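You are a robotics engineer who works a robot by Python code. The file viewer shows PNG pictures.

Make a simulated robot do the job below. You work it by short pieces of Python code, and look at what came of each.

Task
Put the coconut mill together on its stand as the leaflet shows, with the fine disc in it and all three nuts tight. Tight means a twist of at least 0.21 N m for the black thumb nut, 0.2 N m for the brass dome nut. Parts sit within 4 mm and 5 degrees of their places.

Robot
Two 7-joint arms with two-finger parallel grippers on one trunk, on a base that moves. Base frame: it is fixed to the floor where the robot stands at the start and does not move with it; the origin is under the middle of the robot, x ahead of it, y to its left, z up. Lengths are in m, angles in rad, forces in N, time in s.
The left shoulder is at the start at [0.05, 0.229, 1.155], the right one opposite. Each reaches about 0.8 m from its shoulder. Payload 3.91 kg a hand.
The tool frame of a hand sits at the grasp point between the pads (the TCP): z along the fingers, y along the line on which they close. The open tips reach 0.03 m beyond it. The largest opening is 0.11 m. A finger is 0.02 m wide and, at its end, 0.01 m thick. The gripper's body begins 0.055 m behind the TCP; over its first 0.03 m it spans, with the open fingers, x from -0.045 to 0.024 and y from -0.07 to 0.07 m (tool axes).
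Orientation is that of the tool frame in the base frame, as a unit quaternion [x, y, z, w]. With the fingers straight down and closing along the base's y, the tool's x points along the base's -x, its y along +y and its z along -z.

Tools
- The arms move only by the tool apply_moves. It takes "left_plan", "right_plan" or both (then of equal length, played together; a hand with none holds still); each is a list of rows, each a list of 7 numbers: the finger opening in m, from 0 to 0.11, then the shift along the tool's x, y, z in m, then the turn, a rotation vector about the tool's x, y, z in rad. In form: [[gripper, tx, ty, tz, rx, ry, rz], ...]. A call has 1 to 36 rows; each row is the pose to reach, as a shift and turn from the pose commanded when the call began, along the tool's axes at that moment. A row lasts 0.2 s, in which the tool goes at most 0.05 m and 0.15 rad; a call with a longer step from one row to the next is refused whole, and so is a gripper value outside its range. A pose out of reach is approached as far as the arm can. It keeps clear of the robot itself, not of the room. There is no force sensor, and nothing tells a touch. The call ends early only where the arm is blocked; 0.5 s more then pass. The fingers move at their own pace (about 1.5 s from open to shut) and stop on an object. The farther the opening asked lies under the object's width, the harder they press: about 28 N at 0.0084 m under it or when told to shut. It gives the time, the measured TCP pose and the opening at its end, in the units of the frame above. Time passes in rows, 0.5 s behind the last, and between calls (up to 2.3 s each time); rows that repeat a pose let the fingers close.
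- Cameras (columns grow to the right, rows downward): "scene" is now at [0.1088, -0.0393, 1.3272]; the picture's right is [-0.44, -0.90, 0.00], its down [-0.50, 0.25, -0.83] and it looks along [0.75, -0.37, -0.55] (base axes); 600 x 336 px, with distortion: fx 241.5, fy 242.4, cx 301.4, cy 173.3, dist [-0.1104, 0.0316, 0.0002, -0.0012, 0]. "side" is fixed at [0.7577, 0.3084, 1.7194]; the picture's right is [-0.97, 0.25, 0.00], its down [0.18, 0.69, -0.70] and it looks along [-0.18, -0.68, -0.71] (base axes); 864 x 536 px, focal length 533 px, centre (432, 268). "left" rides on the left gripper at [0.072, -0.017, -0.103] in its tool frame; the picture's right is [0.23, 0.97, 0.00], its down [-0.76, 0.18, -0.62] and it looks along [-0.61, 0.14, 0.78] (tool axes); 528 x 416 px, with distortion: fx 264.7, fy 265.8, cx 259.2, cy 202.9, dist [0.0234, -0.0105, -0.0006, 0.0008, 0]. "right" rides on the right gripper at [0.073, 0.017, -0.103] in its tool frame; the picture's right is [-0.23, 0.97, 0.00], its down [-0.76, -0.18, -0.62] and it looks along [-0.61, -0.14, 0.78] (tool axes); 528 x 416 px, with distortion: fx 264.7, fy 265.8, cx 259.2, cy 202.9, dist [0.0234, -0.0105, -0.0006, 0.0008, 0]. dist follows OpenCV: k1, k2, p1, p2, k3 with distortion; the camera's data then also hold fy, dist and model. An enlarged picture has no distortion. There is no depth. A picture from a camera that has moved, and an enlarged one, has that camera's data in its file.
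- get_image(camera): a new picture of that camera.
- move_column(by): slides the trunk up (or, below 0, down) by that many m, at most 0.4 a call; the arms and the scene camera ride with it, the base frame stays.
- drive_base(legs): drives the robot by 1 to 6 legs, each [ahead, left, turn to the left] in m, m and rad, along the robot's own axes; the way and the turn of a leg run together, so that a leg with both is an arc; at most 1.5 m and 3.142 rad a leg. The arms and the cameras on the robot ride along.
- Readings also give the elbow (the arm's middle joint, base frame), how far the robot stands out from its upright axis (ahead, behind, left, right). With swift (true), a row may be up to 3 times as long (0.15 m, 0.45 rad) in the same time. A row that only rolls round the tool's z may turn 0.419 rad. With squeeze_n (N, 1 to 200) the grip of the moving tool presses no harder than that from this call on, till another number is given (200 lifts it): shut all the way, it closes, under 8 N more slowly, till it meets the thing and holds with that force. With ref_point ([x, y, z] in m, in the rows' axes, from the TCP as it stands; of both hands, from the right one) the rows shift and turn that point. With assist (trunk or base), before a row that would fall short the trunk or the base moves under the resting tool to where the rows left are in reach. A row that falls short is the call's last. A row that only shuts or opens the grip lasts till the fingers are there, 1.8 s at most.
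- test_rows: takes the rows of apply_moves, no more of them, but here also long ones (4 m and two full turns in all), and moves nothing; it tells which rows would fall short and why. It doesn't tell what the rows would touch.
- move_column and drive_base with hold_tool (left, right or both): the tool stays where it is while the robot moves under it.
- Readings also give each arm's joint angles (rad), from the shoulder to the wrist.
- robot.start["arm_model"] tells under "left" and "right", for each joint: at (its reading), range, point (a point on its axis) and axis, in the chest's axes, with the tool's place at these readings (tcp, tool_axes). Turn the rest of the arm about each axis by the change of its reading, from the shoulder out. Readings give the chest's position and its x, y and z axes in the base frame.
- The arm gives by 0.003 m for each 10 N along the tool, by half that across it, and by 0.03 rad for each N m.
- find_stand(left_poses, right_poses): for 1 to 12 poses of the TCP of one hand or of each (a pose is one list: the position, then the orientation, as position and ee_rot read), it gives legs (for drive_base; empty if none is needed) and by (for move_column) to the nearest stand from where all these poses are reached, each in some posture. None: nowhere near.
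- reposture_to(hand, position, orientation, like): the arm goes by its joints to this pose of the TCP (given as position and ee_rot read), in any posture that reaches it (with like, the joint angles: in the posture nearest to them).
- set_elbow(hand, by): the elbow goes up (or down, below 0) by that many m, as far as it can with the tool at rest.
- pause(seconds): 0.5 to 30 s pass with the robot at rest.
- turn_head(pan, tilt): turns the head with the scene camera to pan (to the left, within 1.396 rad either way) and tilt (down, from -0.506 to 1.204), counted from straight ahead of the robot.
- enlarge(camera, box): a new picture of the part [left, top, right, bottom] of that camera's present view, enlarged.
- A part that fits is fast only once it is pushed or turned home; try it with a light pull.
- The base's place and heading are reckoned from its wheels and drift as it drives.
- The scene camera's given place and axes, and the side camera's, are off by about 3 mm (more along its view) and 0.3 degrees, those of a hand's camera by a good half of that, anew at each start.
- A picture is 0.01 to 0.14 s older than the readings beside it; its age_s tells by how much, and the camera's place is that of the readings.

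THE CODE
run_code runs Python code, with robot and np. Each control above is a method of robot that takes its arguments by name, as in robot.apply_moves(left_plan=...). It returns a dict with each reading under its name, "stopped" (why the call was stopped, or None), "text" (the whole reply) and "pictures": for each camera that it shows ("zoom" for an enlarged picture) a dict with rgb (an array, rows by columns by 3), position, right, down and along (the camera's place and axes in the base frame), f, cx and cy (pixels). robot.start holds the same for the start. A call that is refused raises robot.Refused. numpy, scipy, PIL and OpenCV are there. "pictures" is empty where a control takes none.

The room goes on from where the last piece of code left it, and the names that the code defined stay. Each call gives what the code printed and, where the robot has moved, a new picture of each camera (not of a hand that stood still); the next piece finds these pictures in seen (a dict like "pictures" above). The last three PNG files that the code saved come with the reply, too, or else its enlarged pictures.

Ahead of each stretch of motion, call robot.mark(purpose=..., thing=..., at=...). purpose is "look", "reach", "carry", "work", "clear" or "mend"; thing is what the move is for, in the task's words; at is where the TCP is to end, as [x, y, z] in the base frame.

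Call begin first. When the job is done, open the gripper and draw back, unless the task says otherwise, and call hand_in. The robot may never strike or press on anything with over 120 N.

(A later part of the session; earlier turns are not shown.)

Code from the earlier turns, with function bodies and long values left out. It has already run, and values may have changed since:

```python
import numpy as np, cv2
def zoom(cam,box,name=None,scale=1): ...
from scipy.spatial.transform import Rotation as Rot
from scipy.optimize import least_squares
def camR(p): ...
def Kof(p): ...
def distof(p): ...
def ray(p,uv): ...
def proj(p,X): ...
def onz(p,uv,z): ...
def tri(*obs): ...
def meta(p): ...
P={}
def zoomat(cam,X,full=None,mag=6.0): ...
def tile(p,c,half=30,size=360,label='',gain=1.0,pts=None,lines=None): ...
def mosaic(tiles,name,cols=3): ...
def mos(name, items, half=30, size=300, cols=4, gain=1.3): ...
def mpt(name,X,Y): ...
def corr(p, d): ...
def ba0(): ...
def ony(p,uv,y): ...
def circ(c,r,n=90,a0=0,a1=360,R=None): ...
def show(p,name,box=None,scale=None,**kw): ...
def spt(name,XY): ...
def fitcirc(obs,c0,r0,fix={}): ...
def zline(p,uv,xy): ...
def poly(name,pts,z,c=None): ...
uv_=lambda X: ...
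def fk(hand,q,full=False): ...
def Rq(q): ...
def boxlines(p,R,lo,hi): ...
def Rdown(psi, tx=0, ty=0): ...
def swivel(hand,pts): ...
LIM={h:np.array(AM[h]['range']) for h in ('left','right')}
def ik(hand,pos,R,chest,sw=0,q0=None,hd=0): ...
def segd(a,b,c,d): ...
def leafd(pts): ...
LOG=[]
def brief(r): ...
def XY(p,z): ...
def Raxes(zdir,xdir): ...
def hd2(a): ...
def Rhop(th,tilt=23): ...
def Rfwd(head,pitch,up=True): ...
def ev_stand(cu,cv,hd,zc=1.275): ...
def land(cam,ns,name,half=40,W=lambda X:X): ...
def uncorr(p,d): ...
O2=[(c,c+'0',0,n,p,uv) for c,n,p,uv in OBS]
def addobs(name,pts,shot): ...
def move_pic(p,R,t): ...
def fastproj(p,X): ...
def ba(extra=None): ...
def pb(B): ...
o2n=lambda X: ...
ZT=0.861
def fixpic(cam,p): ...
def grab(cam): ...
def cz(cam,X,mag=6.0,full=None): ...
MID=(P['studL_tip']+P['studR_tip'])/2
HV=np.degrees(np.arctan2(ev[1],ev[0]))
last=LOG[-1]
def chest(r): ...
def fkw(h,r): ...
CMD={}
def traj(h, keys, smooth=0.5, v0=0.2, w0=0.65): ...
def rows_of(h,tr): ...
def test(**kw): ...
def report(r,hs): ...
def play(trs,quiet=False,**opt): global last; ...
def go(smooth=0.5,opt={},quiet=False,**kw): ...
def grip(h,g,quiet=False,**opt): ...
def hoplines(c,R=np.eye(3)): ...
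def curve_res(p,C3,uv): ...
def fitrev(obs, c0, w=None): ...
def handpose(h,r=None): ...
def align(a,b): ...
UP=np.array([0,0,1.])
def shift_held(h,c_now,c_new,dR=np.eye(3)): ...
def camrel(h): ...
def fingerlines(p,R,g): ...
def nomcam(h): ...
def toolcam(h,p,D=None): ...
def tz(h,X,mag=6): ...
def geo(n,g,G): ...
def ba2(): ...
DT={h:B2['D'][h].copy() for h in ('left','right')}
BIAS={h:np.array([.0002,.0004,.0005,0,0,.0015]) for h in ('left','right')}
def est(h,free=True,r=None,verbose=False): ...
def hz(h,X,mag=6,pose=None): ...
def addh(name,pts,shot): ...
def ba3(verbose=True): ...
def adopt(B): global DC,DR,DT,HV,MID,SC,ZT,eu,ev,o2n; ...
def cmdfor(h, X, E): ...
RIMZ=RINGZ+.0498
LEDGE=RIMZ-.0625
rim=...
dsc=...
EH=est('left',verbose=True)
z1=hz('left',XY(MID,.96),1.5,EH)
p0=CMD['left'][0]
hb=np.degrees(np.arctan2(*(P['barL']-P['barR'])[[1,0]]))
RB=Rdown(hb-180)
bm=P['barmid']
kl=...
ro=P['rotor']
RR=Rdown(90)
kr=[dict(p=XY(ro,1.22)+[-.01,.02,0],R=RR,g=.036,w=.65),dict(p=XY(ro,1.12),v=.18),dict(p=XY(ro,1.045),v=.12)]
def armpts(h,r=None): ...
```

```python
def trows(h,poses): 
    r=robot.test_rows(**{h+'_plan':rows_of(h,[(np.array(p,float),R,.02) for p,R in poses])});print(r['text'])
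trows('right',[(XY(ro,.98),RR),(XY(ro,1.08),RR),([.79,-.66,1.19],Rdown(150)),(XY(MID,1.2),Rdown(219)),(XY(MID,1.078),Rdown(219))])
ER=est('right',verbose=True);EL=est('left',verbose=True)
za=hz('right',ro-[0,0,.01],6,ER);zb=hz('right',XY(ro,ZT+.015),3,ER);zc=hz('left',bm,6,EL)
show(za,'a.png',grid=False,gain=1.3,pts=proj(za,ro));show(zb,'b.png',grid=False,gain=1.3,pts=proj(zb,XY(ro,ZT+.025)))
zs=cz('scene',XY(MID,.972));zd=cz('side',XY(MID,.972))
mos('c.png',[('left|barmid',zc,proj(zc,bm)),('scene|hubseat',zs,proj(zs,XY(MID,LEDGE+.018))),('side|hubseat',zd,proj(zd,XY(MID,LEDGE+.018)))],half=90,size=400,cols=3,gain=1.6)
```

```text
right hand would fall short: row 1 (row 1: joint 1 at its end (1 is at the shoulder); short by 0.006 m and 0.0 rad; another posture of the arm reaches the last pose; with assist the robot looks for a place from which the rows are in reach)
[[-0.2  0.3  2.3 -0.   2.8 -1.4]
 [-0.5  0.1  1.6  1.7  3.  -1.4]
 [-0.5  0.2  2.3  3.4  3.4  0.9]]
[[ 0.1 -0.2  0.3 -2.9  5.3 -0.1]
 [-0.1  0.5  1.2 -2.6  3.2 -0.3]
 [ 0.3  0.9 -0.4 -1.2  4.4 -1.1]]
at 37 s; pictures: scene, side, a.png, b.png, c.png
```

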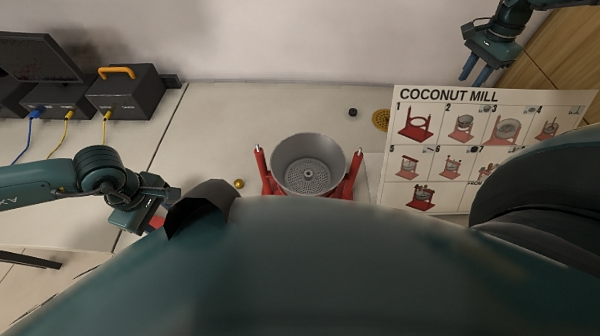

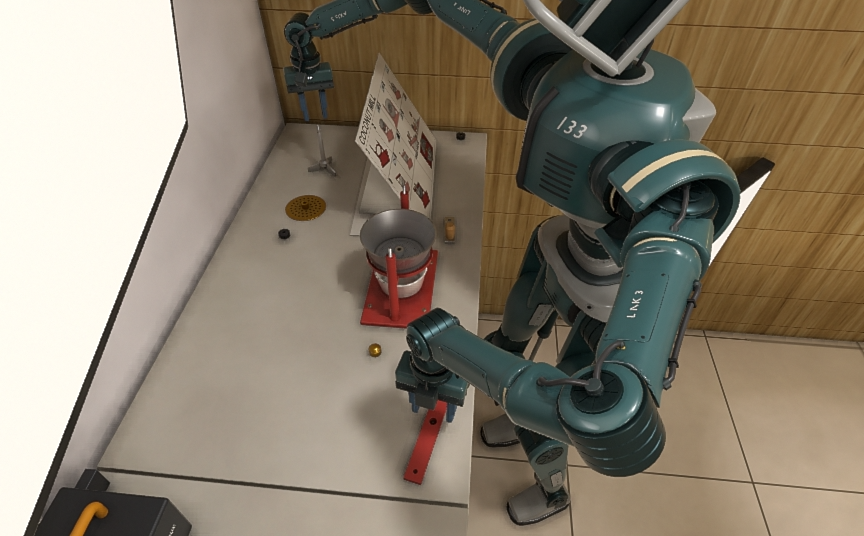

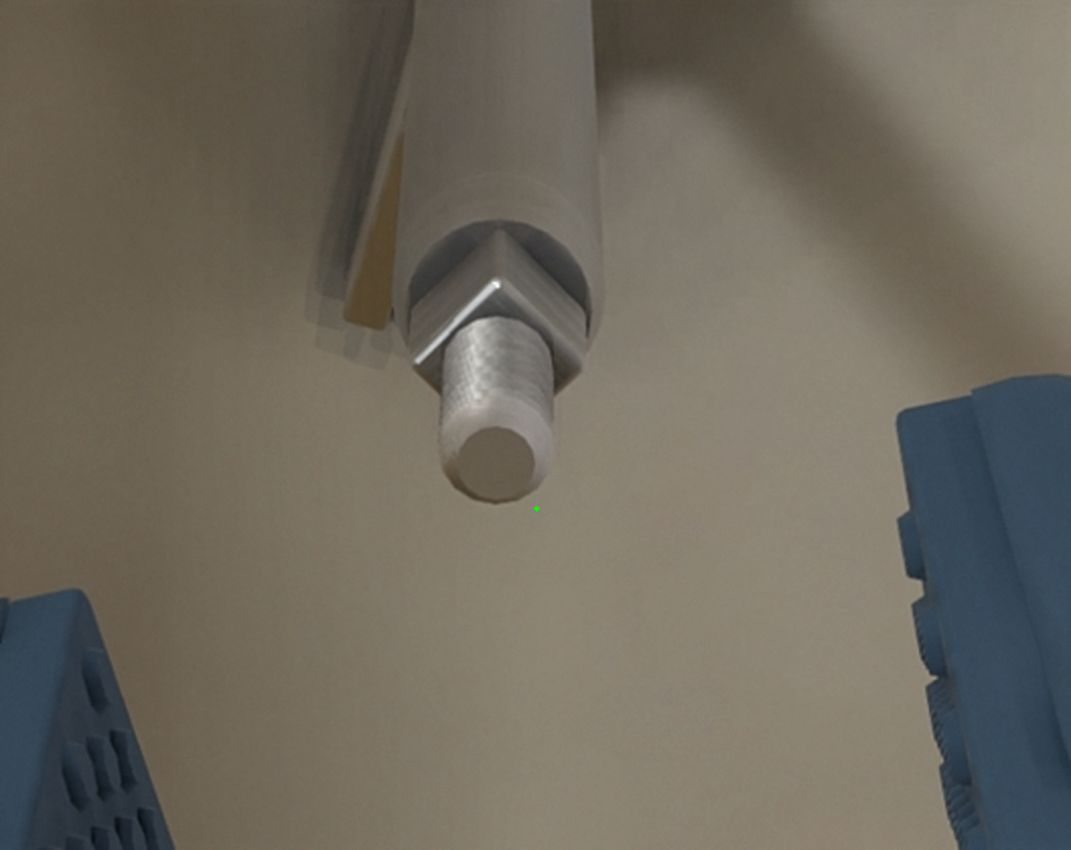

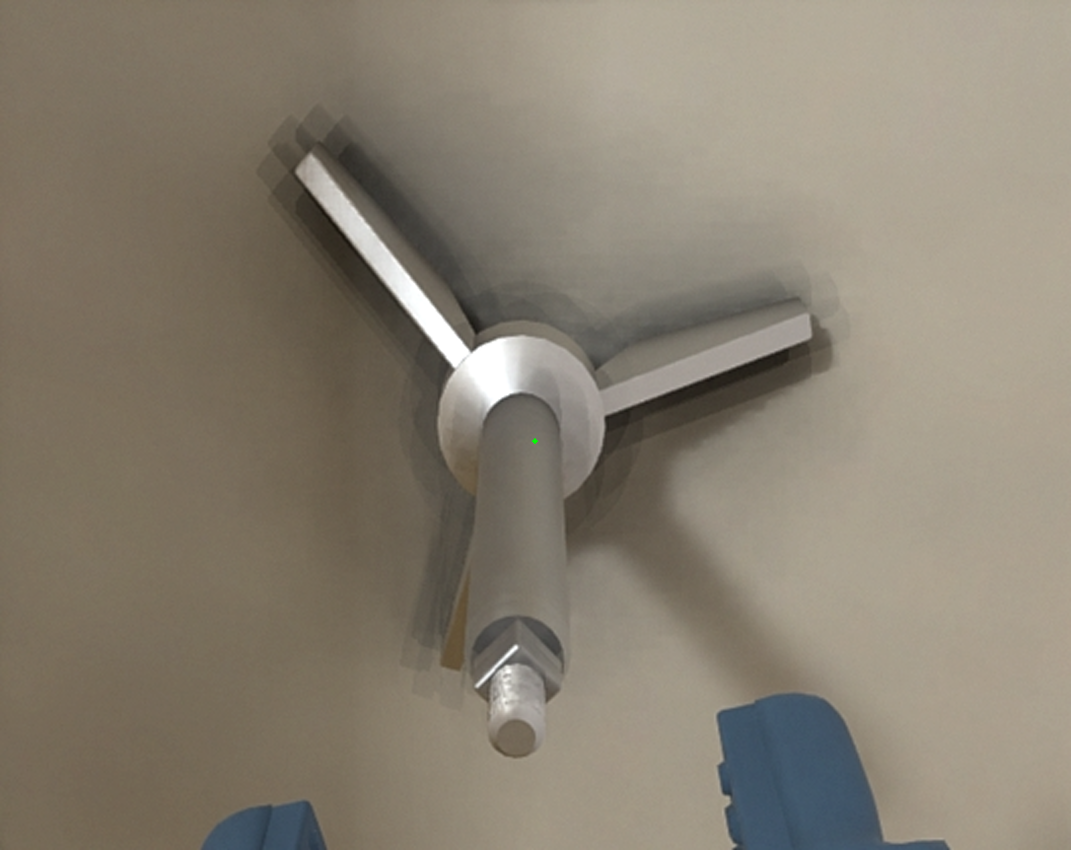

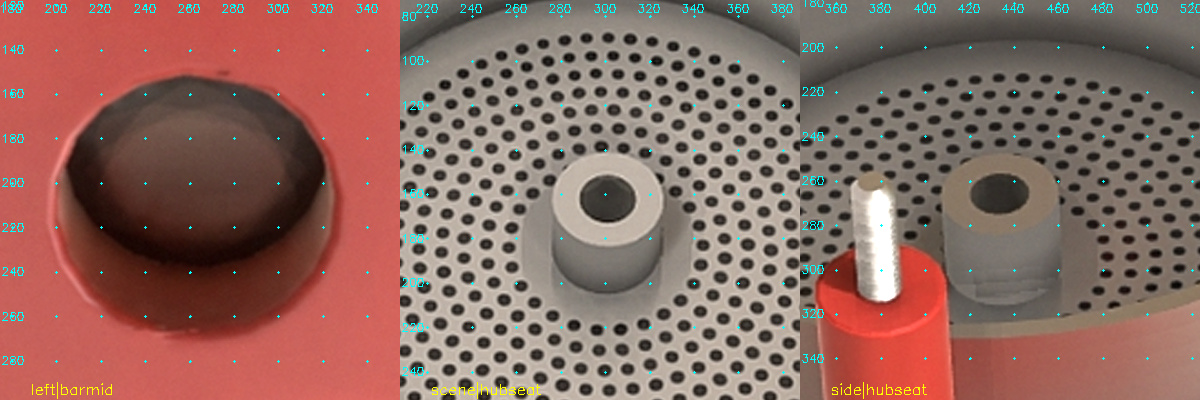

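```python
P['hubseat']=XY(MID,LEDGE+.018)
addh('c.png',[(197,207)],3)
for q in [(608,198),(999,193)]:
    l,p,uv=mpt('c.png',*q);print(l,(onz(p,uv,P['hubseat'][2])-MID)*1000)
p,uv=spt('a.png',(497,463));O2.append(('right','right3e',1,'rotor',uncorr(p,DT['right']),uv))
rt=onz(p,uv,ro[2]);print('rotor tip',rt,(rt-ro)*1000)
print('hub top',fitcirc([spt('b.png',[(438,420),(605,420),(522,336),(468,490),(575,488)])],XY(ro,ZT+.025),.0125,{'z':ZT+.0255}))
V=onz(*spt('a.png',[(412,366),(498,282),(584,369)]),ro[2]-.0128);print(V,[np.degrees(np.arctan2(*(V[i+1]-V[i])[[1,0]])) for i in (0,1)],[np.linalg.norm(V[i+1]-V[i]) for i in (0,1)],(V[0]+V[2])/2)
T_=onz(*spt('b.png',[(304,162),(810,326),(451,666)]),ZT+.009);print(T_.mean(0),[np.degrees(np.arctan2(*(t-T_.mean(0))[[1,0]])) for t in T_])
CH=np.array([0.2658,-0.3521,1.27]);qn=np.array(last['right_joint angles'])
for nm,X,R in [('grasp',XY(ro,.98),RR),('grasp hi',XY(ro,.99),RR),('mill',XY(MID,1.078),Rdown(219)),('mill hi',XY(MID,1.2),Rdown(219))]:
    for sw in (45,60,75,90):
        q,e,pts,s_=ik('right',X,R,CH,sw,q0=qn);print(nm,sw,np.round(q,2),round(e,1),round(s_))
```

```text
scene|hubseat [  0.1159  -1.2544 -92.2762]
side|hubseat [ -0.0408  -1.4971 -92.2762]
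rotor tip [ 0.7282 -0.9504  0.9967] [-1.3934  2.8748  0.    ]
hub top (array([ 0.7281, -0.9504,  0.8849,  0.0129]), array([ 0.1,  0.5, -0.3,  0.1, -0.4]))
[[ 0.7236 -0.9496  0.9839]
 [ 0.7292 -0.9461  0.9839]
 [ 0.7326 -0.9519  0.9839]] [np.float64(32.13475079366368), np.float64(-59.42450238229182)] [np.float64(0.006625464745833894), np.float64(0.006728470133421041)] [ 0.7281 -0.9508  0.9839]
[ 0.7281 -0.9511  0.8684] [np.float64(120.99946560694566), np.float64(0.7062528497431048), np.float64(-119.0591859730306)]
grasp 45 [-1.15  2.3   0.    0.97 -0.39  0.92 -2.12] 5.1 72
grasp 60 [-1.15  2.31  0.    0.97 -0.39  0.92 -2.12] 5.1 72
grasp 75 [-1.15  2.31  0.    0.97 -0.39  0.92 -2.12] 5.1 72
grasp 90 [-1.15  2.31 -0.    0.97 -0.38  0.92 -2.12] 5.1 72
grasp hi 45 [-1.15  2.3   0.02  0.94 -0.4   0.96 -2.12] 1.0 71
grasp hi 60 [-1.15  2.31  0.01  0.94 -0.39  0.96 -2.13] 1.0 72
grasp hi 75 [-1.15  2.31 -0.    0.94 -0.37  0.96 -2.13] 1.0 72
grasp hi 90 [-1.15  2.32 -0.01  0.94 -0.36  0.96 -2.14] 1.0 73
mill 45 [-1.08  2.57  1.03  2.16 -1.35  1.15 -2.4 ] 0.0 27
mill 60 [-1.08  2.57  1.03  2.16 -1.35  1.15 -2.4 ] 0.0 27
mill 75 [-1.08  2.57  1.03  2.16 -1.35  1.15 -2.4 ] 0.0 27
mill 90 [-1.08  2.57  1.03  2.16 -1.35  1.15 -2.4 ] 0.0 27
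mill hi 45 [-0.74  2.57  1.06  2.07 -0.96  1.29 -2.59] 0.0 33
mill hi 60 [-0.74  2.57  1.06  2.07 -0.96  1.29 -2.59] 0.0 33
mill hi 75 [-0.74  2.57  1.06  2.07 -0.96  1.29 -2.59] 0.0 33
mill hi 90 [-0.74  2.57  1.06  2.07 -0.96  1.29 -2.59] 0.0 33
at 37 s; pictures: none, as the robot has not moved
```

```python
RO_XY=np.array([0.7281,-0.9505]);SQ0=31.3  # heading of the square's face / special blade minus 90
robot.mark(purpose='reach',thing='rotor',at=XY(RO_XY,.98).tolist())
def column(by):
    global last
    r=robot.move_column(by=by);last=r;LOG.append(r)
    for h in CMD: CMD[h][0]=CMD[h][0]+[0,0,by]
    print(r['stopped']);report(r,CMD);return r
column(-0.028)
ER=est('right',False,verbose=True);EL=est('left',False,verbose=True)
kr=[dict(p=cmdfor('right',XY(RO_XY,1.005),ER),v=.05,g=.03),dict(p=cmdfor('right',XY(RO_XY,.98),ER),v=.06)]
test(right=kr)
```

```text
None
left t 38.2 pos [ 0.6322 -0.1326  0.8976] read-cmd mm [-0.7  1.5  1.3] fk-cmd [-0.3  1.3  1.3] rot mrad [-2.9  5.3 -0.1] fkrot [-2.5  4.6  2.1] 
   grip 0.0503 q [ 1.52   0.901 -2.063  2.033 -1.852  1.115 -0.935] elbow [0.5216 0.1103 1.225 ] chest [ 0.2658 -0.3519  1.2444]
right t 38.2 pos [ 0.729  -0.9528  1.0197] read-cmd mm [-0.6  0.4  2.7] fk-cmd [-0.2  1.3  2.6] rot mrad [ 2.8  0.  -1.4] fkrot [2.3 2.8 0.8] 
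   grip 0.0356 q [-1.025  2.131  0.335  0.981 -0.86   1.166 -1.932] elbow [ 0.472  -0.8392  1.3178] chest [ 0.2658 -0.3519  1.2444]
[[-0.6  0.4  2.7  2.8  0.  -1.4]
 [-0.2  1.3  2.6  2.3  2.8  0.8]
 [-1.   0.9  4.2  1.8  3.2  2.7]]
[[-0.7  1.5  1.3 -2.9  5.3 -0.1]
 [-0.3  1.3  1.3 -2.5  4.6  2.1]
 [ 0.9  0.8  1.1 -1.1  3.2  0.6]]
7 rows: every row is in reach
at 38 s; pictures: scene, right, left, side
```

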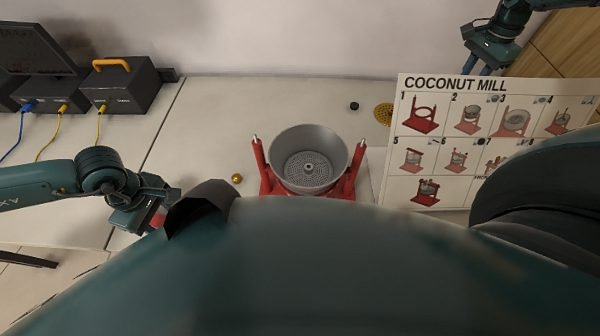

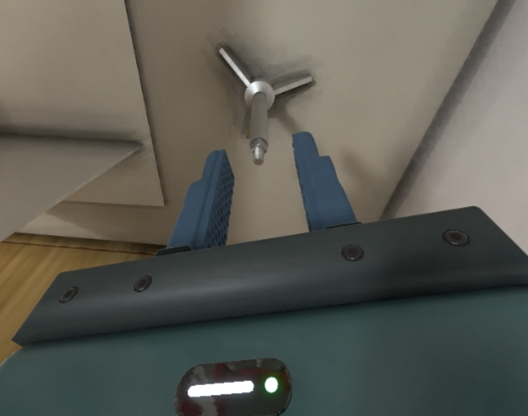

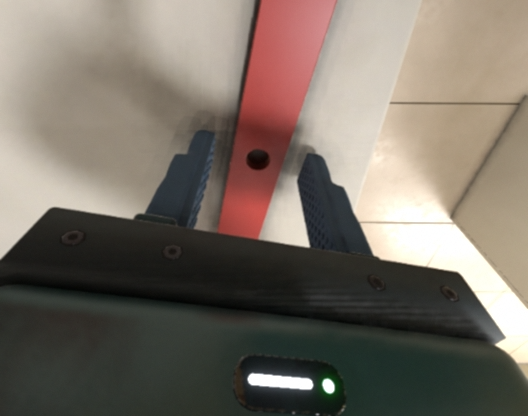

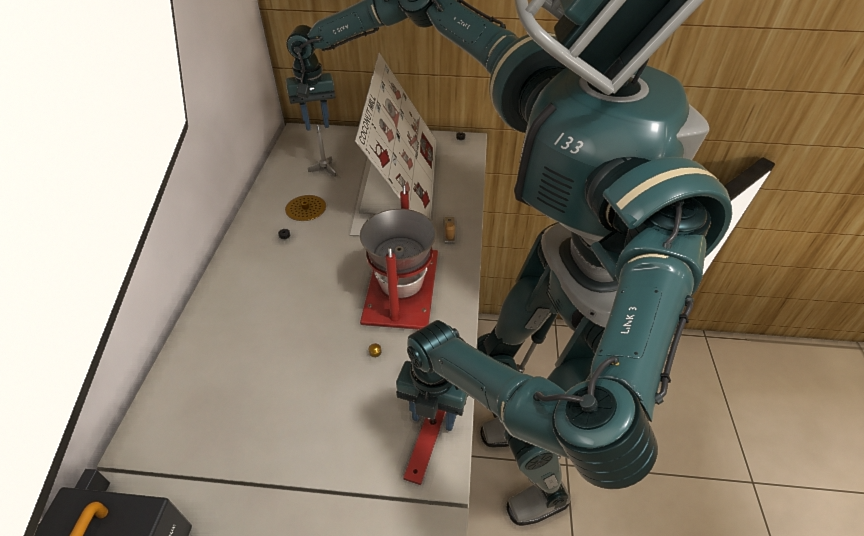

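```python
za=hz('right',XY(RO_XY,ro[2]),6,ER);zc=hz('left',bm,6,EL)
mos('c.png',[('left|barmid',zc,proj(zc,bm)),('right|rotor',za,proj(za,XY(RO_XY,ro[2])))],half=100,size=500,cols=2,gain=1.6)
```

```text
at 38 s; pictures: c.png
```

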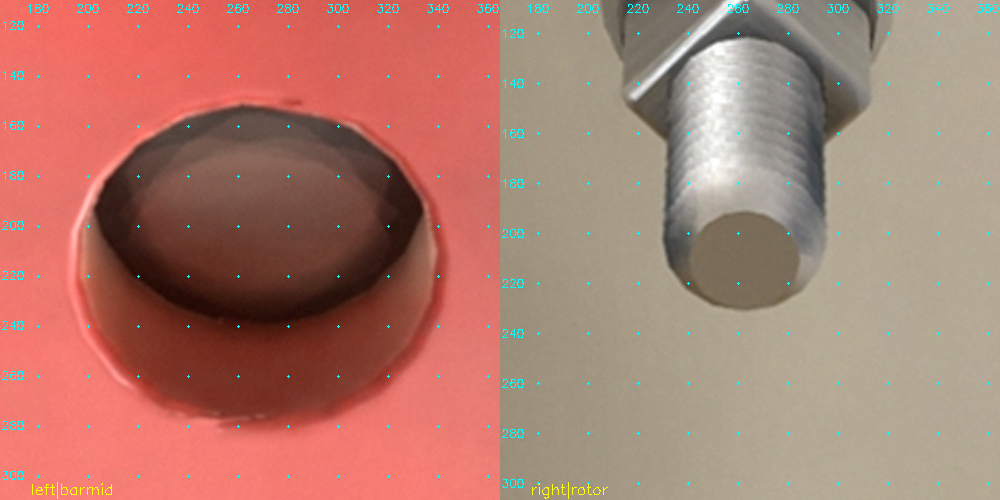

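```python
addh('c.png',[(259,262),(745,260)],4)
bh=onz(*mpt('c.png',259,262)[1:],ZT+.008);rt=onz(*mpt('c.png',745,260)[1:],ro[2]);print(bh,rt)
print('hole d',np.linalg.norm(onz(*mpt('c.png',81,255)[1:],ZT+.008)-onz(*mpt('c.png',438,255)[1:],ZT+.008)),'stud d',np.linalg.norm(onz(*mpt('c.png',663,240)[1:],ro[2]-.001)-onz(*mpt('c.png',826,240)[1:],ro[2]-.001)))
RO_XY=(RO_XY+rt[:2])/2
kr=[dict(p=cmdfor('right',XY(RO_XY,1.005),ER),v=.05,g=.03),dict(p=cmdfor('right',XY(RO_XY,.98),ER),v=.06)]
kl=[dict(p=cmdfor('left',XY(bh,.8907),EL),v=.02,g=.042)]
go(left=kl,right=kr,smooth=.3)
play({h:[(CMD[h][0],CMD[h][1],0.0)] for h in ('left','right')})
```

```text
[ 0.6334 -0.1329  0.8674] [ 0.7278 -0.9508  0.9967]
hole d 0.013681039599196497 stud d 0.005955515499509663
left t 39.7 pos [ 0.634  -0.1337  0.8904] read-cmd mm [0.6 0.4 0.9] fk-cmd [-0.2  0.8  1.2] rot mrad [-2.9  5.3 -0.1] fkrot [-2.8  6.   1.5] 
   grip 0.0421 q [ 1.504  0.892 -2.066  2.018 -1.862  1.103 -0.935] elbow [0.5195 0.1085 1.2193] chest [ 0.266  -0.352   1.2444]
right t 39.7 pos [ 0.7275 -0.9515  0.9782] read-cmd mm [-1.   0.   1.4] fk-cmd [-0.8  0.5  1.5] rot mrad [2.8 2.8 0. ] fkrot [2.3 4.8 1.2] 
   grip 0.0294 q [-1.147  2.136  0.363  0.963 -0.826  1.084 -1.948] elbow [ 0.4829 -0.839   1.2959] chest [ 0.266  -0.352   1.2444]
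left t 40.5 pos [ 0.634  -0.1336  0.8904] read-cmd mm [0.6 0.5 0.9] fk-cmd [-0.2  0.8  1.2] rot mrad [-2.9  5.3 -0.1] fkrot [-2.8  6.   1.5] 
   grip 0.0299 q [ 1.504  0.892 -2.066  2.018 -1.862  1.103 -0.935] elbow [0.5195 0.1085 1.2193] chest [ 0.266  -0.352   1.2444]
right t 40.5 pos [ 0.7277 -0.9515  0.9785] read-cmd mm [-0.8  0.   1.7] fk-cmd [-0.5  0.4  1.5] rot mrad [2.8 0.  0. ] fkrot [1.6 2.9 1.2] 
   grip 0.0112 q [-1.147  2.136  0.363  0.963 -0.826  1.082 -1.948] elbow [ 0.4829 -0.839   1.2959] chest [ 0.266  -0.352   1.2444]
at 41 s; pictures: scene, right, left, side
```

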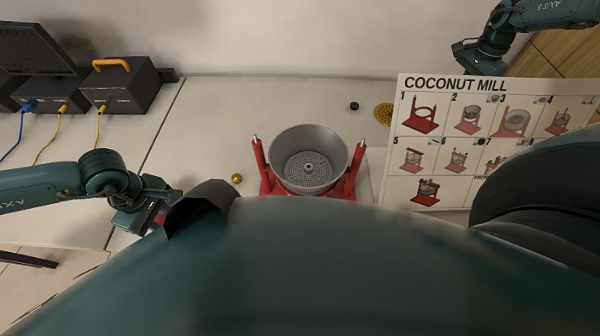

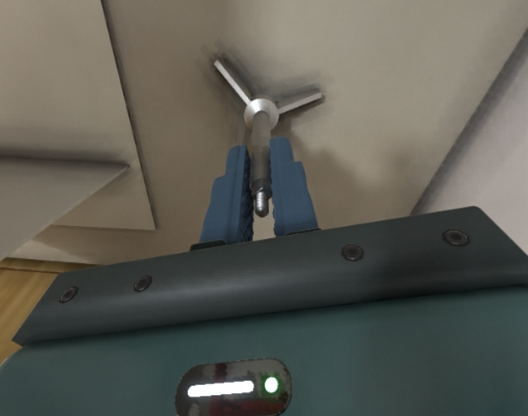

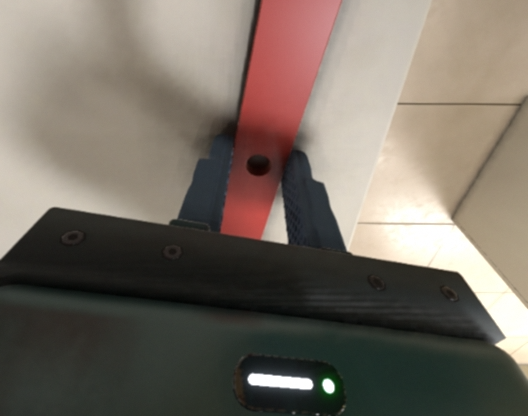

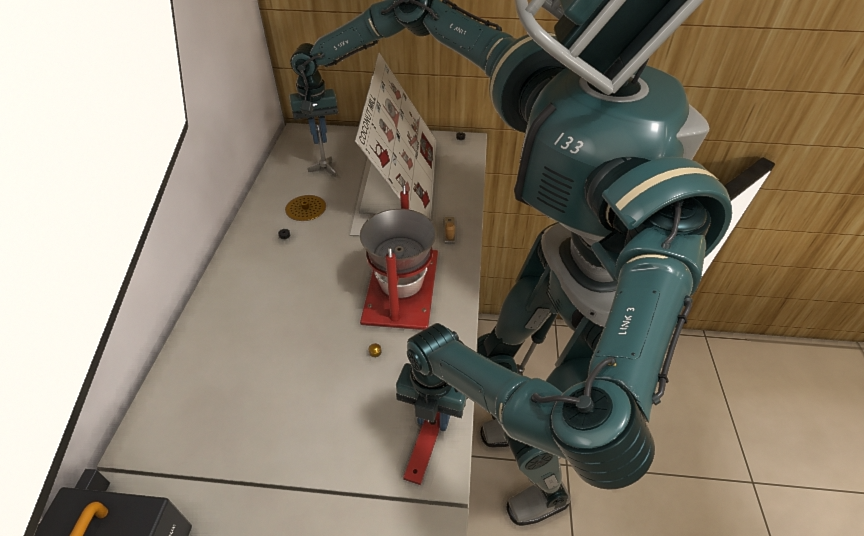

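```python
ER=est('right',False);EL=est('left',False)
ROT_LEN=ER[0][2]-ZT;print('rotor base below TCP',ROT_LEN,'bar bottom below TCP',EL[0][2]-ZT)
BAR_IN=(EL[1].T@(bh-EL[0]),EL[1].T@hd2(hb),EL[1].T@UP);print(BAR_IN)
CH=np.array([0.2658,-0.3521,1.275])
def follow(h,q,poses,ch,n=12):
    # local least-norm IK along straight lines
    q=np.array(q,float);out=[]
    for X,R in poses:
        p0,R0=fk(h,q);p0=p0+ch
        for f in np.arange(1,n+1)/n:
            pt=p0+(np.array(X)-p0)*f;Rt=R0@Rot.from_rotvec(Rot.from_matrix(R0.T@R).as_rotvec()*f).as_matrix();qq=q.copy()
            def res(x):
                p,Rr=fk(h,x);return np.r_[(p+ch-pt)*100,Rot.from_matrix(Rt.T@Rr).as_rotvec()*20,(x-qq)*.05]
            q=least_squares(res,np.clip(q,LIM[h][:,0]+1e-4,LIM[h][:,1]-1e-4),bounds=(LIM[h][:,0],LIM[h][:,1])).x
        out.append(q.copy())
    return out
X2=XY(MID,1.27)
for X1,ps1 in [([.62,-.80,1.30],130),([.57,-.74,1.30],150)]:
    qs=follow('right',last['right_joint angles'],[(XY(RO_XY,1.29),Rdown(100)),(X1,Rdown(ps1))],CH,8);print(np.round(qs,2))
    q2,e,pts,s_=ik('right',X2,Rdown(219),CH,10,q0=np.array([2,1.1,-1.7,2.3,-1.2,1.6,-2.4]));print('q2',np.round(q2,2),e,s_)
    for f in np.linspace(0,1,7):
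        p,R,pts=fk('right',qs[-1]+(q2-qs[-1])*f,True);print('  ',np.round(p+CH,3),'tip',np.round(p+CH+R[:,2]*.12,3),'tilt',round(np.degrees(np.arccos(-R[2,2]))),'elbow',np.round(pts[3]+CH,2))
```

```text
rotor base below TCP 0.1194186603702252 bar bottom below TCP 0.031037788319516535
(array([-0.0001,  0.0006,  0.023 ]), array([-1.    , -0.0001, -0.0051]), array([ 0.0051,  0.0028, -1.    ]))
[[-0.72  2.31  0.36  0.66 -0.86  1.72 -2.21]
 [ 0.04  2.08  0.23  1.7  -1.03  1.74 -2.04]]
q2 [ 2.11  0.65 -1.56  1.96 -1.04  1.71 -2.46] 1.0473025136827009e-12 9.999999999999675
code55:23: RuntimeWarning: invalid value encountered in arccos
  p,R,pts=fk('right',qs[-1]+(q2-qs[-1])*f,True);print('  ',np.round(p+CH,3),'tip',np.round(p+CH+R[:,2]*.12,3),'tilt',round(np.degrees(np.arccos(-R[2,2]))),'elbow',np.round(pts[3]+CH,2))
Traceback (most recent call last):
  File "code55", line 23, in <module>
    p,R,pts=fk('right',qs[-1]+(q2-qs[-1])*f,True);print('  ',np.round(p+CH,3),'tip',np.round(p+CH+R[:,2]*.12,3),'tilt',round(np.degrees(np.arccos(-R[2,2]))),'elbow',np.round(pts[3]+CH,2))
                                                                                                                       ~~~~~^^^^^^^^^^^^^^^^^^^^^^^^^^^^^^^^
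ValueError: cannot convert float NaN to integer
at 41 s; pictures: none, as the robot has not moved
```

```python
for X1,ps1,z2 in [([.62,-.80,1.30],130,1.27),([.57,-.74,1.30],150,1.27),([.53,-.72,1.28],150,1.25)]:
    X2=XY(MID,z2)
    qs=follow('right',last['right_joint angles'],[(XY(RO_XY,1.29),Rdown(100)),(X1,Rdown(ps1))],CH,8);print(np.round(qs,2))
    q2,e,pts,s_=ik('right',X2,Rdown(219),CH,10,q0=np.array([2,1.1,-1.7,2.3,-1.2,1.6,-2.4]));print('q2',np.round(q2,2),e,s_)
    for f in np.linspace(0,1,7):
        p,R,pts=fk('right',qs[-1]+(q2-qs[-1])*f,True);print('  ',np.round(p+CH,3),'tip',np.round(p+CH+R[:,2]*.12,3),'tilt',round(np.degrees(np.arccos(min(1,-R[2,2])))),'elbow',np.round(pts[3]+CH,2))
```

```text
[[-0.72  2.31  0.36  0.66 -0.86  1.72 -2.21]
 [ 0.04  2.08  0.23  1.7  -1.03  1.74 -2.04]]
q2 [ 2.11  0.65 -1.56  1.96 -1.04  1.71 -2.46] 1.0473025136827009e-12 9.999999999999675
   [ 0.62 -0.8   1.3 ] tip [ 0.62 -0.8   1.18] tilt 0 elbow [ 0.33 -0.85  1.43]
   [ 0.603 -0.809  1.257] tip [ 0.61  -0.781  1.141] tilt 14 elbow [ 0.3  -0.88  1.36]
   [ 0.619 -0.765  1.222] tip [ 0.626 -0.712  1.115] tilt 26 elbow [ 0.33 -0.89  1.29]
   [ 0.645 -0.684  1.217] tip [ 0.644 -0.619  1.116] tilt 33 elbow [ 0.39 -0.88  1.25]
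   [ 0.655 -0.591  1.237] tip [ 0.643 -0.531  1.134] tilt 31 elbow [ 0.46 -0.85  1.26]
   [ 0.64  -0.511  1.259] tip [ 0.627 -0.474  1.146] tilt 19 elbow [ 0.52 -0.81  1.32]
   [ 0.618 -0.466  1.27 ] tip [ 0.618 -0.466  1.15 ] tilt 0 elbow [ 0.54 -0.75  1.41]
[[-0.72  2.31  0.36  0.66 -0.86  1.72 -2.21]
 [ 0.21  2.    0.26  1.98 -0.98  1.81 -2.13]]
q2 [ 2.11  0.65 -1.56  1.96 -1.04  1.71 -2.46] 1.0473025136827009e-12 9.999999999999675
   [ 0.57 -0.74  1.3 ] tip [ 0.57 -0.74  1.18] tilt 0 elbow [ 0.31 -0.86  1.41]
   [ 0.573 -0.745  1.268] tip [ 0.578 -0.716  1.152] tilt 14 elbow [ 0.3  -0.88  1.34]
   [ 0.594 -0.71   1.244] tip [ 0.599 -0.659  1.136] tilt 25 elbow [ 0.34 -0.89  1.28]
   [ 0.619 -0.645  1.241] tip [ 0.616 -0.585  1.137] tilt 30 elbow [ 0.4  -0.88  1.25]
   [ 0.631 -0.571  1.252] tip [ 0.619 -0.516  1.146] tilt 28 elbow [ 0.47 -0.85  1.27]
   [ 0.626 -0.505  1.264] tip [ 0.614 -0.472  1.15 ] tilt 17 elbow [ 0.52 -0.81  1.33]
   [ 0.618 -0.466  1.27 ] tip [ 0.618 -0.466  1.15 ] tilt 0 elbow [ 0.54 -0.75  1.41]
[[-0.72  2.31  0.36  0.66 -0.86  1.72 -2.21]
 [ 0.46  1.92  0.1   2.17 -0.97  1.83 -2.01]]
q2 [ 2.07  0.66 -1.58  2.   -1.08  1.68 -2.45] 3.269819902419491e-13 10.000000000000105
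   [ 0.53 -0.72  1.28] tip [ 0.53 -0.72  1.16] tilt 0 elbow [ 0.29 -0.87  1.38]
   [ 0.548 -0.709  1.255] tip [ 0.552 -0.682  1.138] tilt 13 elbow [ 0.3  -0.89  1.32]
   [ 0.576 -0.672  1.24 ] tip [ 0.578 -0.626  1.129] tilt 22 elbow [ 0.35 -0.89  1.27]
   [ 0.6   -0.616  1.238] tip [ 0.596 -0.564  1.131] tilt 26 elbow [ 0.41 -0.88  1.26]
   [ 0.614 -0.554  1.244] tip [ 0.603 -0.508  1.134] tilt 23 elbow [ 0.48 -0.85  1.28]
   [ 0.616 -0.5    1.249] tip [ 0.606 -0.472  1.133] tilt 14 elbow [ 0.52 -0.8   1.33]
   [ 0.618 -0.466  1.25 ] tip [ 0.618 -0.466  1.13 ] tilt 0 elbow [ 0.54 -0.75  1.4 ]
at 41 s; pictures: none, as the robot has not moved
```

```python
robot.mark(purpose='carry',thing='rotor',at=XY(MID,1.078).tolist())
column(0.03)
kr=[dict(p=XY(RO_XY,1.1),v=.15),dict(p=XY(RO_XY,1.295)+[-.02,.02,0],R=Rdown(100),v=.22),dict(p=[.53,-.72,1.30],R=Rdown(150),v=.22)]
test(right=kr)
```

```text
None
left t 41.6 pos [ 0.6335 -0.1337  0.9204] read-cmd mm [0.1 0.4 0.9] fk-cmd [-0.1  0.2  1.7] rot mrad [-2.9  5.3 -0.1] fkrot [-2.5  5.   2.1] 
   grip 0.0299 q [ 1.518  0.894 -2.073  2.023 -1.855  1.103 -0.935] elbow [0.5178 0.11   1.2502] chest [ 0.2658 -0.3532  1.2719]
right t 41.6 pos [ 0.7282 -0.9506  1.0081] read-cmd mm [-0.3  0.9  1.3] fk-cmd [-1.2 -0.5  1.8] rot mrad [ 2.8  2.8 -1.4] fkrot [1.7 6.  2.5] 
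   grip 0.0112 q [-1.133  2.14   0.347  0.967 -0.819  1.086 -1.95 ] elbow [ 0.4835 -0.8368  1.3275] chest [ 0.2658 -0.3532  1.2719]
17 rows: every row is in reach
at 42 s; pictures: scene, right, left, side
```

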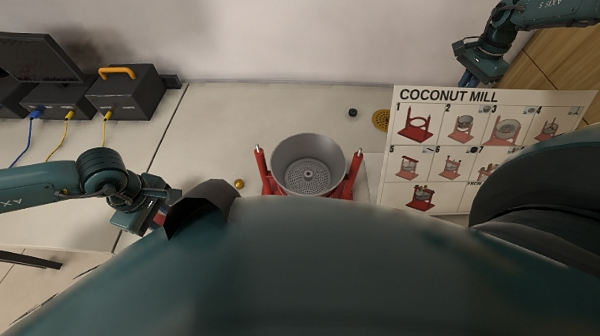

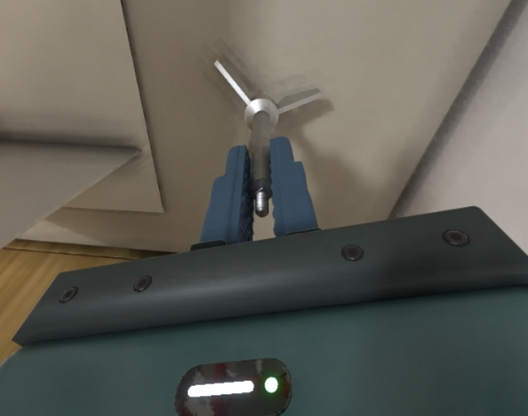

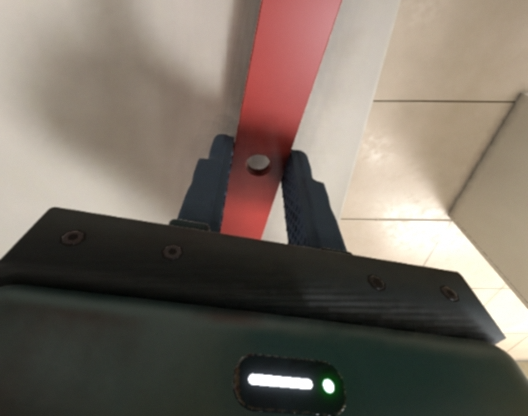

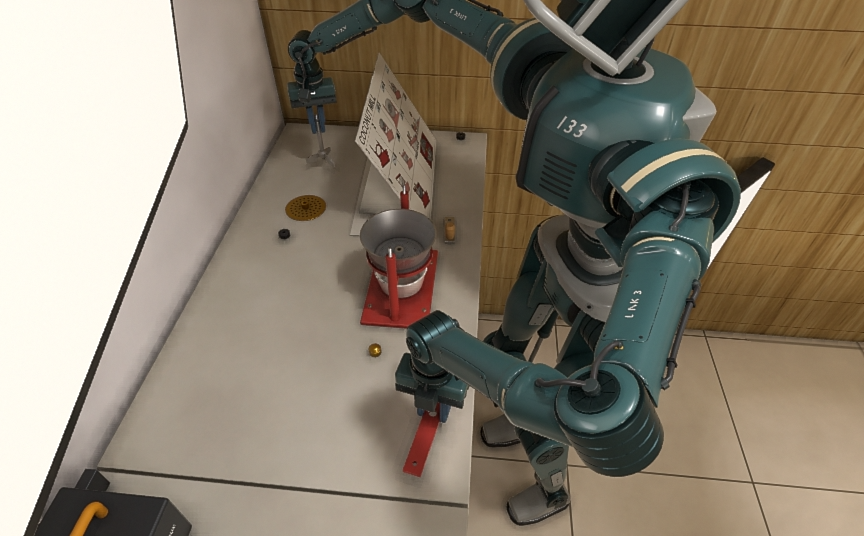

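```python
go(right=kr)
qn=np.array(last['right_joint angles']);X2=XY(MID,1.27)+[0,-.0013,0]
PSR=90+(HV+180-(SQ0+90));print('psi',PSR)
q2,e,pts,s_=ik('right',X2,Rdown(PSR),CH,10,q0=np.array([2,1.1,-1.7,2.3,-1.2,1.6,-2.4]));print('q2',np.round(q2,2),e,s_)
for f in np.linspace(0,1,7):
    p,R,pts=fk('right',qn+(q2-qn)*f,True);print('  ',np.round(p+CH,3),'tip',np.round(p+CH+R[:,2]*.12,3),'tilt',round(np.degrees(np.arccos(min(1,-R[2,2])))),'elbow',np.round(pts[3]+CH,2))
```

```text
right t 45.4 pos [ 0.5297 -0.719   1.3025] read-cmd mm [-0.3  1.   2.5] fk-cmd [0.7 0.6 2.6] rot mrad [0.5 1.9 1.6] fkrot [0.8 2.  3. ] 
   grip 0.0112 q [ 0.447  2.103  0.072  2.107 -0.857  1.758 -2.117] elbow [ 0.2662 -0.8493  1.4248] chest [ 0.2666 -0.352   1.2727]
psi 218.49503693584342
q2 [ 2.11  0.65 -1.56  1.96 -1.04  1.71 -2.46] 2.424544560495425e-11 9.999999999977753
   [ 0.529 -0.72   1.305] tip [ 0.529 -0.72   1.185] tilt 0 elbow [ 0.27 -0.85  1.43]
   [ 0.542 -0.724  1.277] tip [ 0.548 -0.694  1.161] tilt 15 elbow [ 0.27 -0.88  1.35]
   [ 0.57  -0.694  1.257] tip [ 0.575 -0.643  1.148] tilt 25 elbow [ 0.32 -0.89  1.29]
   [ 0.599 -0.638  1.252] tip [ 0.596 -0.579  1.147] tilt 30 elbow [ 0.39 -0.88  1.27]
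   [ 0.616 -0.571  1.259] tip [ 0.605 -0.518  1.151] tilt 27 elbow [ 0.46 -0.85  1.28]
   [ 0.619 -0.509  1.267] tip [ 0.608 -0.477  1.151] tilt 16 elbow [ 0.52 -0.81  1.33]
   [ 0.618 -0.467  1.27 ] tip [ 0.618 -0.467  1.15 ] tilt 0 elbow [ 0.54 -0.75  1.41]
at 45 s; pictures: scene, right, side
```

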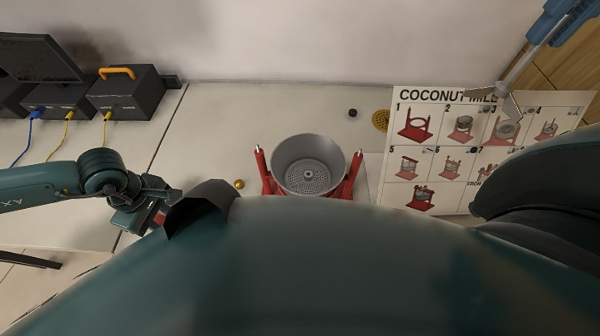

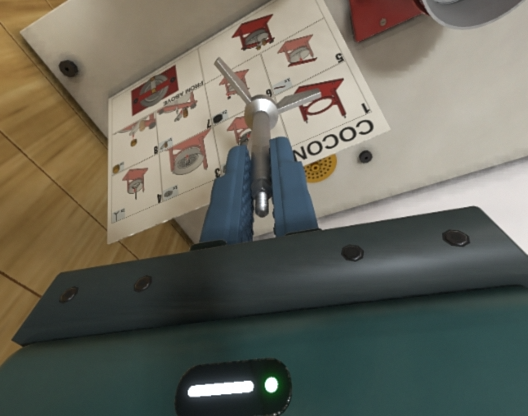

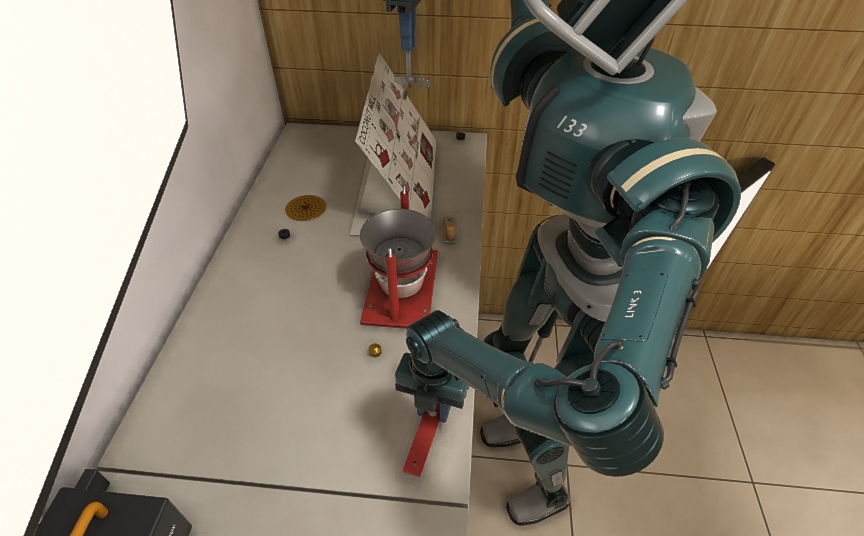

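```python
BIAS['right'][:]=[-.0002,.0004,.002,.0015,.003,.001]
ER=est('right',True,verbose=True)
it=[]
for n in ('nutA','nutB','leaf TL','leaf TR'):
    z=hz('right',P[n],6,ER);it.append(('right|'+n,z,proj(z,P[n])))
mos('a.png',it,half=60,gain=1.6)
def reposture(h,X,R,like):
    global last
    r=robot.reposture_to(hand=h,position=[float(x) for x in X],orientation=[float(x) for x in Rot.from_matrix(R).as_quat()],like=[float(x) for x in like])
    last=r;LOG.append(r);CMD[h]=[np.array(X,float),R.copy()];print(r['stopped']);report(r,[h]);return r
r=reposture('right',X2,Rdown(PSR),q2)
```

```text
[[-0.3  1.   2.5  0.5  1.9  1.6]
 [ 0.7  0.6  2.6  0.8  2.   3. ]
 [ 0.2  0.1  2.8  0.4  0.7  3.6]]
Traceback (most recent call last):
  File "code59", line 12, in <module>
    r=reposture('right',X2,Rdown(PSR),q2)
  File "code59", line 10, in reposture
    r=robot.reposture_to(hand=h,position=[float(x) for x in X],orientation=[float(x) for x in Rot.from_matrix(R).as_quat()],like=[float(x) for x in like])
Refused: it found no way there; nothing moved
at 45 s; pictures: scene, side, a.png
```

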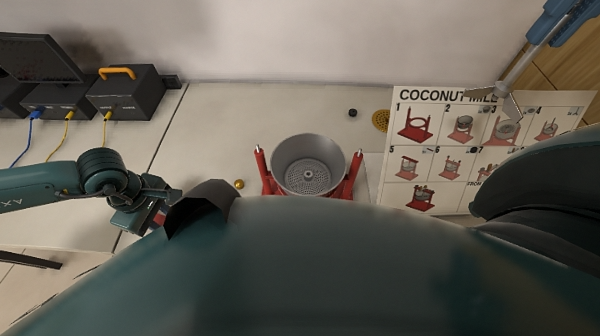

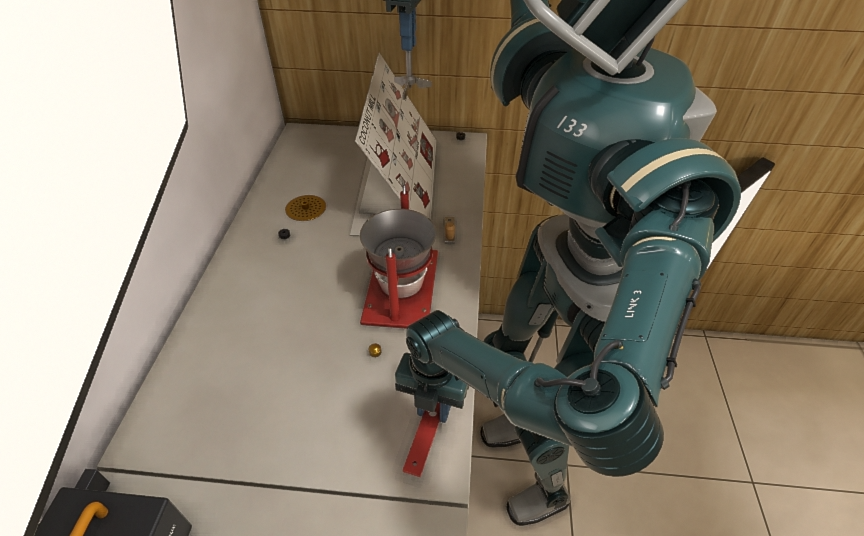

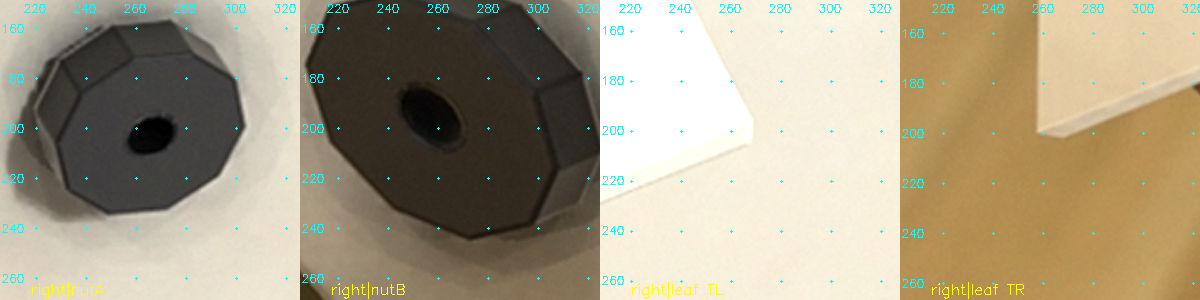

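```python
addh('a.png',[(151,135),(431,117),(1038,132)],5)
trows('right',[(XY(MID,1.27),Rdown(PSR))])
trows('right',[(XY(MID,1.22),Rdown(PSR)),(XY(MID,1.078),Rdown(PSR))])
trows('right',[(XY(MID,1.22),Rdown(150)),(XY(MID,1.078),Rdown(150))])
def sim(X,R,sw,q0=[2,1.1,-1.7,2.3,-1.2,1.6,-2.4]):
    q2,e,pts,s_=ik('right',X,R,CH,sw,q0=np.array(q0));T=[]
    for f in np.linspace(0,1,21):
        p,Rr,pts=fk('right',qn+(q2-qn)*f,True);T.append(np.r_[p+CH,p+CH+Rr[:,2]*.12,np.degrees(np.arccos(min(1,-Rr[2,2])))])
    T=np.array(T);dl=min(segd(t[3:6],t[3:6],P['leaf TL'],P['leaf TR']) for t in T)
    print(np.round(X,3),sw,'q',np.round(q2,2),'min z',T[:,2].min().round(3),'tip z',T[:,5].min().round(3),'tilt',T[:,6].max().round(),'leaf',round(dl,3));return q2
for X,ps,sw in [(XY(MID,1.27),150,10),(XY(MID,1.25),180,10),(XY(MID,1.25),180,-10),(XY(MID,1.24),PSR,0),([.58,-.56,1.25],180,0),([.56,-.62,1.26],160,0)]: sim(np.array(X),Rdown(ps),sw)
```

```text
every row is in reach
every row is in reach
every row is in reach
[ 0.618 -0.466  1.27 ] 10 q [ 2.11  0.65 -1.56  1.96 -1.04  1.71 -1.26] min z 1.252 tip z 1.147 tilt 30.0 leaf 0.087
[ 0.618 -0.466  1.25 ] 10 q [ 2.07  0.66 -1.58  2.   -1.08  1.68 -1.77] min z 1.243 tip z 1.13 tilt 29.0 leaf 0.085
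[ 0.618 -0.466  1.25 ] -10 q [ 1.72  0.6  -1.17  2.   -1.23  1.95 -1.65] min z 1.232 tip z 1.121 tilt 23.0 leaf 0.084
[ 0.618 -0.466  1.24 ] 0 q [ 1.87  0.65 -1.38  2.02 -1.18  1.79 -2.37] min z 1.232 tip z 1.12 tilt 25.0 leaf 0.084
[ 0.58 -0.56  1.25] 0 q [ 2.06  1.   -1.49  2.2  -1.06  1.8  -1.87] min z 1.24 tip z 1.127 tilt 21.0 leaf 0.107
[ 0.56 -0.62  1.26] 0 q [ 2.42  1.21 -1.83  2.24 -1.    1.81 -1.73] min z 1.245 tip z 1.131 tilt 21.0 leaf 0.108
at 45 s; pictures: scene, side
```

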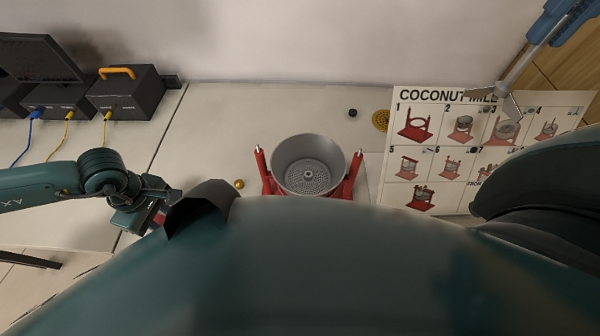

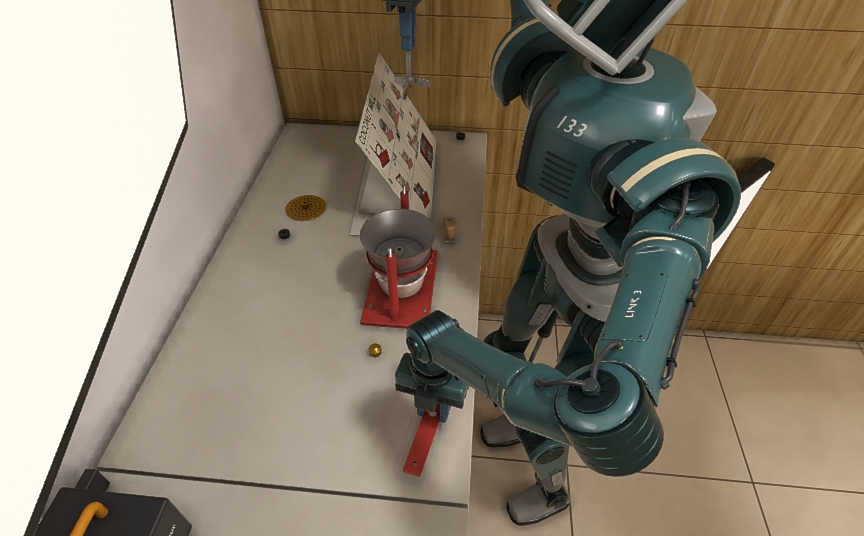

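```python
for X,ps,sw in [(XY(MID,1.26),170,10),(np.array([.58,-.56,1.26]),160,5)]:
    q2=sim(X,Rdown(ps),sw)
    try:
        r=reposture('right',X,Rdown(ps),q2);break
    except robot.Refused as e: print('refused',e)
```

```text
[ 0.618 -0.466  1.26 ] 10 q [ 2.09  0.65 -1.57  1.98 -1.06  1.69 -1.6 ] min z 1.247 tip z 1.14 tilt 29.0 leaf 0.086
refused it found no way there; nothing moved
[ 0.58 -0.56  1.26] 5 q [ 2.23  0.99 -1.65  2.18 -1.01  1.75 -1.57] min z 1.247 tip z 1.136 tilt 24.0 leaf 0.107
refused it found no way there; nothing moved
at 45 s; pictures: scene, side
```

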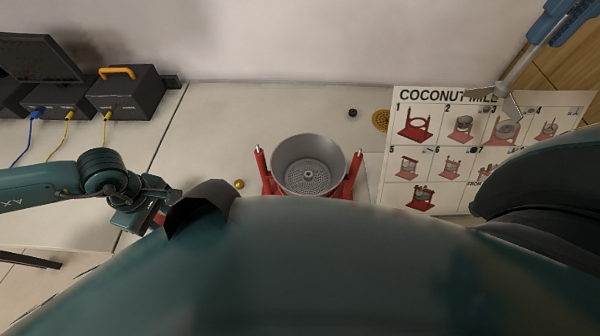

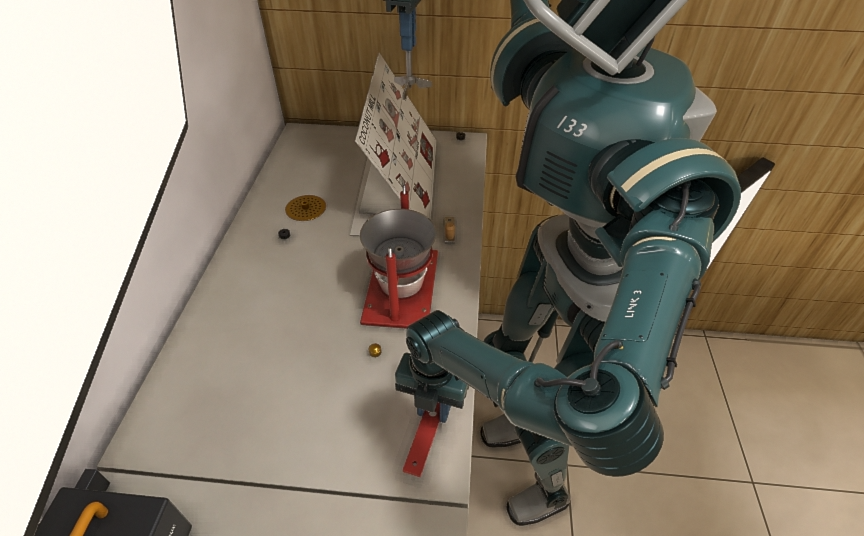

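```python
HUB=XY(MID,LEDGE+.018)+[0,-.0013,0]
zs=LEDGE+.003+ROT_LEN;print('seated TCP z',zs)
tg=XY(HUB,zs+.035)-BIAS['right'][:3]
kr=[dict(p=XY(tg,1.22),R=Rdown(PSR),v=.2),dict(p=tg,v=.1)]
test(right=kr)
go(right=kr)
ER=est('right',True,verbose=True)
pin=ER[0]+ER[1][:,2]*ROT_LEN;print(pin)
z1=cz('scene',pin+[0,0,-.003]);z2=cz('side',pin+[0,0,-.003]);z3=hz('right',pin+[0,0,.01],5,ER)
show(z1,'a.png',box=[200,60,400,260],grid=False,gain=1.5,pts=proj(z1,[pin,HUB]));show(z2,'b.png',box=[330,160,540,370],grid=False,gain=1.5,pts=proj(z2,[pin,HUB]));show(z3,'c.png',grid=False,gain=1.4,pts=proj(z3,[pin+[0,0,.0255],HUB]))
```

```text
seated TCP z 1.076883892980196
18 rows: every row is in reach
right t 49.3 pos [ 0.6181 -0.4674  1.1123] read-cmd mm [-0.1  0.5  2.4] fk-cmd [0.8 1.  2.5] rot mrad [-2.5  1.2  0.7] fkrot [-1.6  2.8 -0.3] 
   grip 0.0112 q [-0.967  2.567  1.018  2.154 -1.229  1.157 -2.445] elbow [ 0.5476 -0.737   1.4179] chest [ 0.2665 -0.352   1.2732]
[[-0.1  0.5  2.4 -2.5  1.2  0.7]
 [ 0.8  1.   2.5 -1.6  2.8 -0.3]
 [-1.2 -0.9  3.  -2.9  1.8  1.1]]
[ 0.6178 -0.4677  0.9929]
at 49 s; pictures: scene, right, side, a.png, b.png, c.png
```

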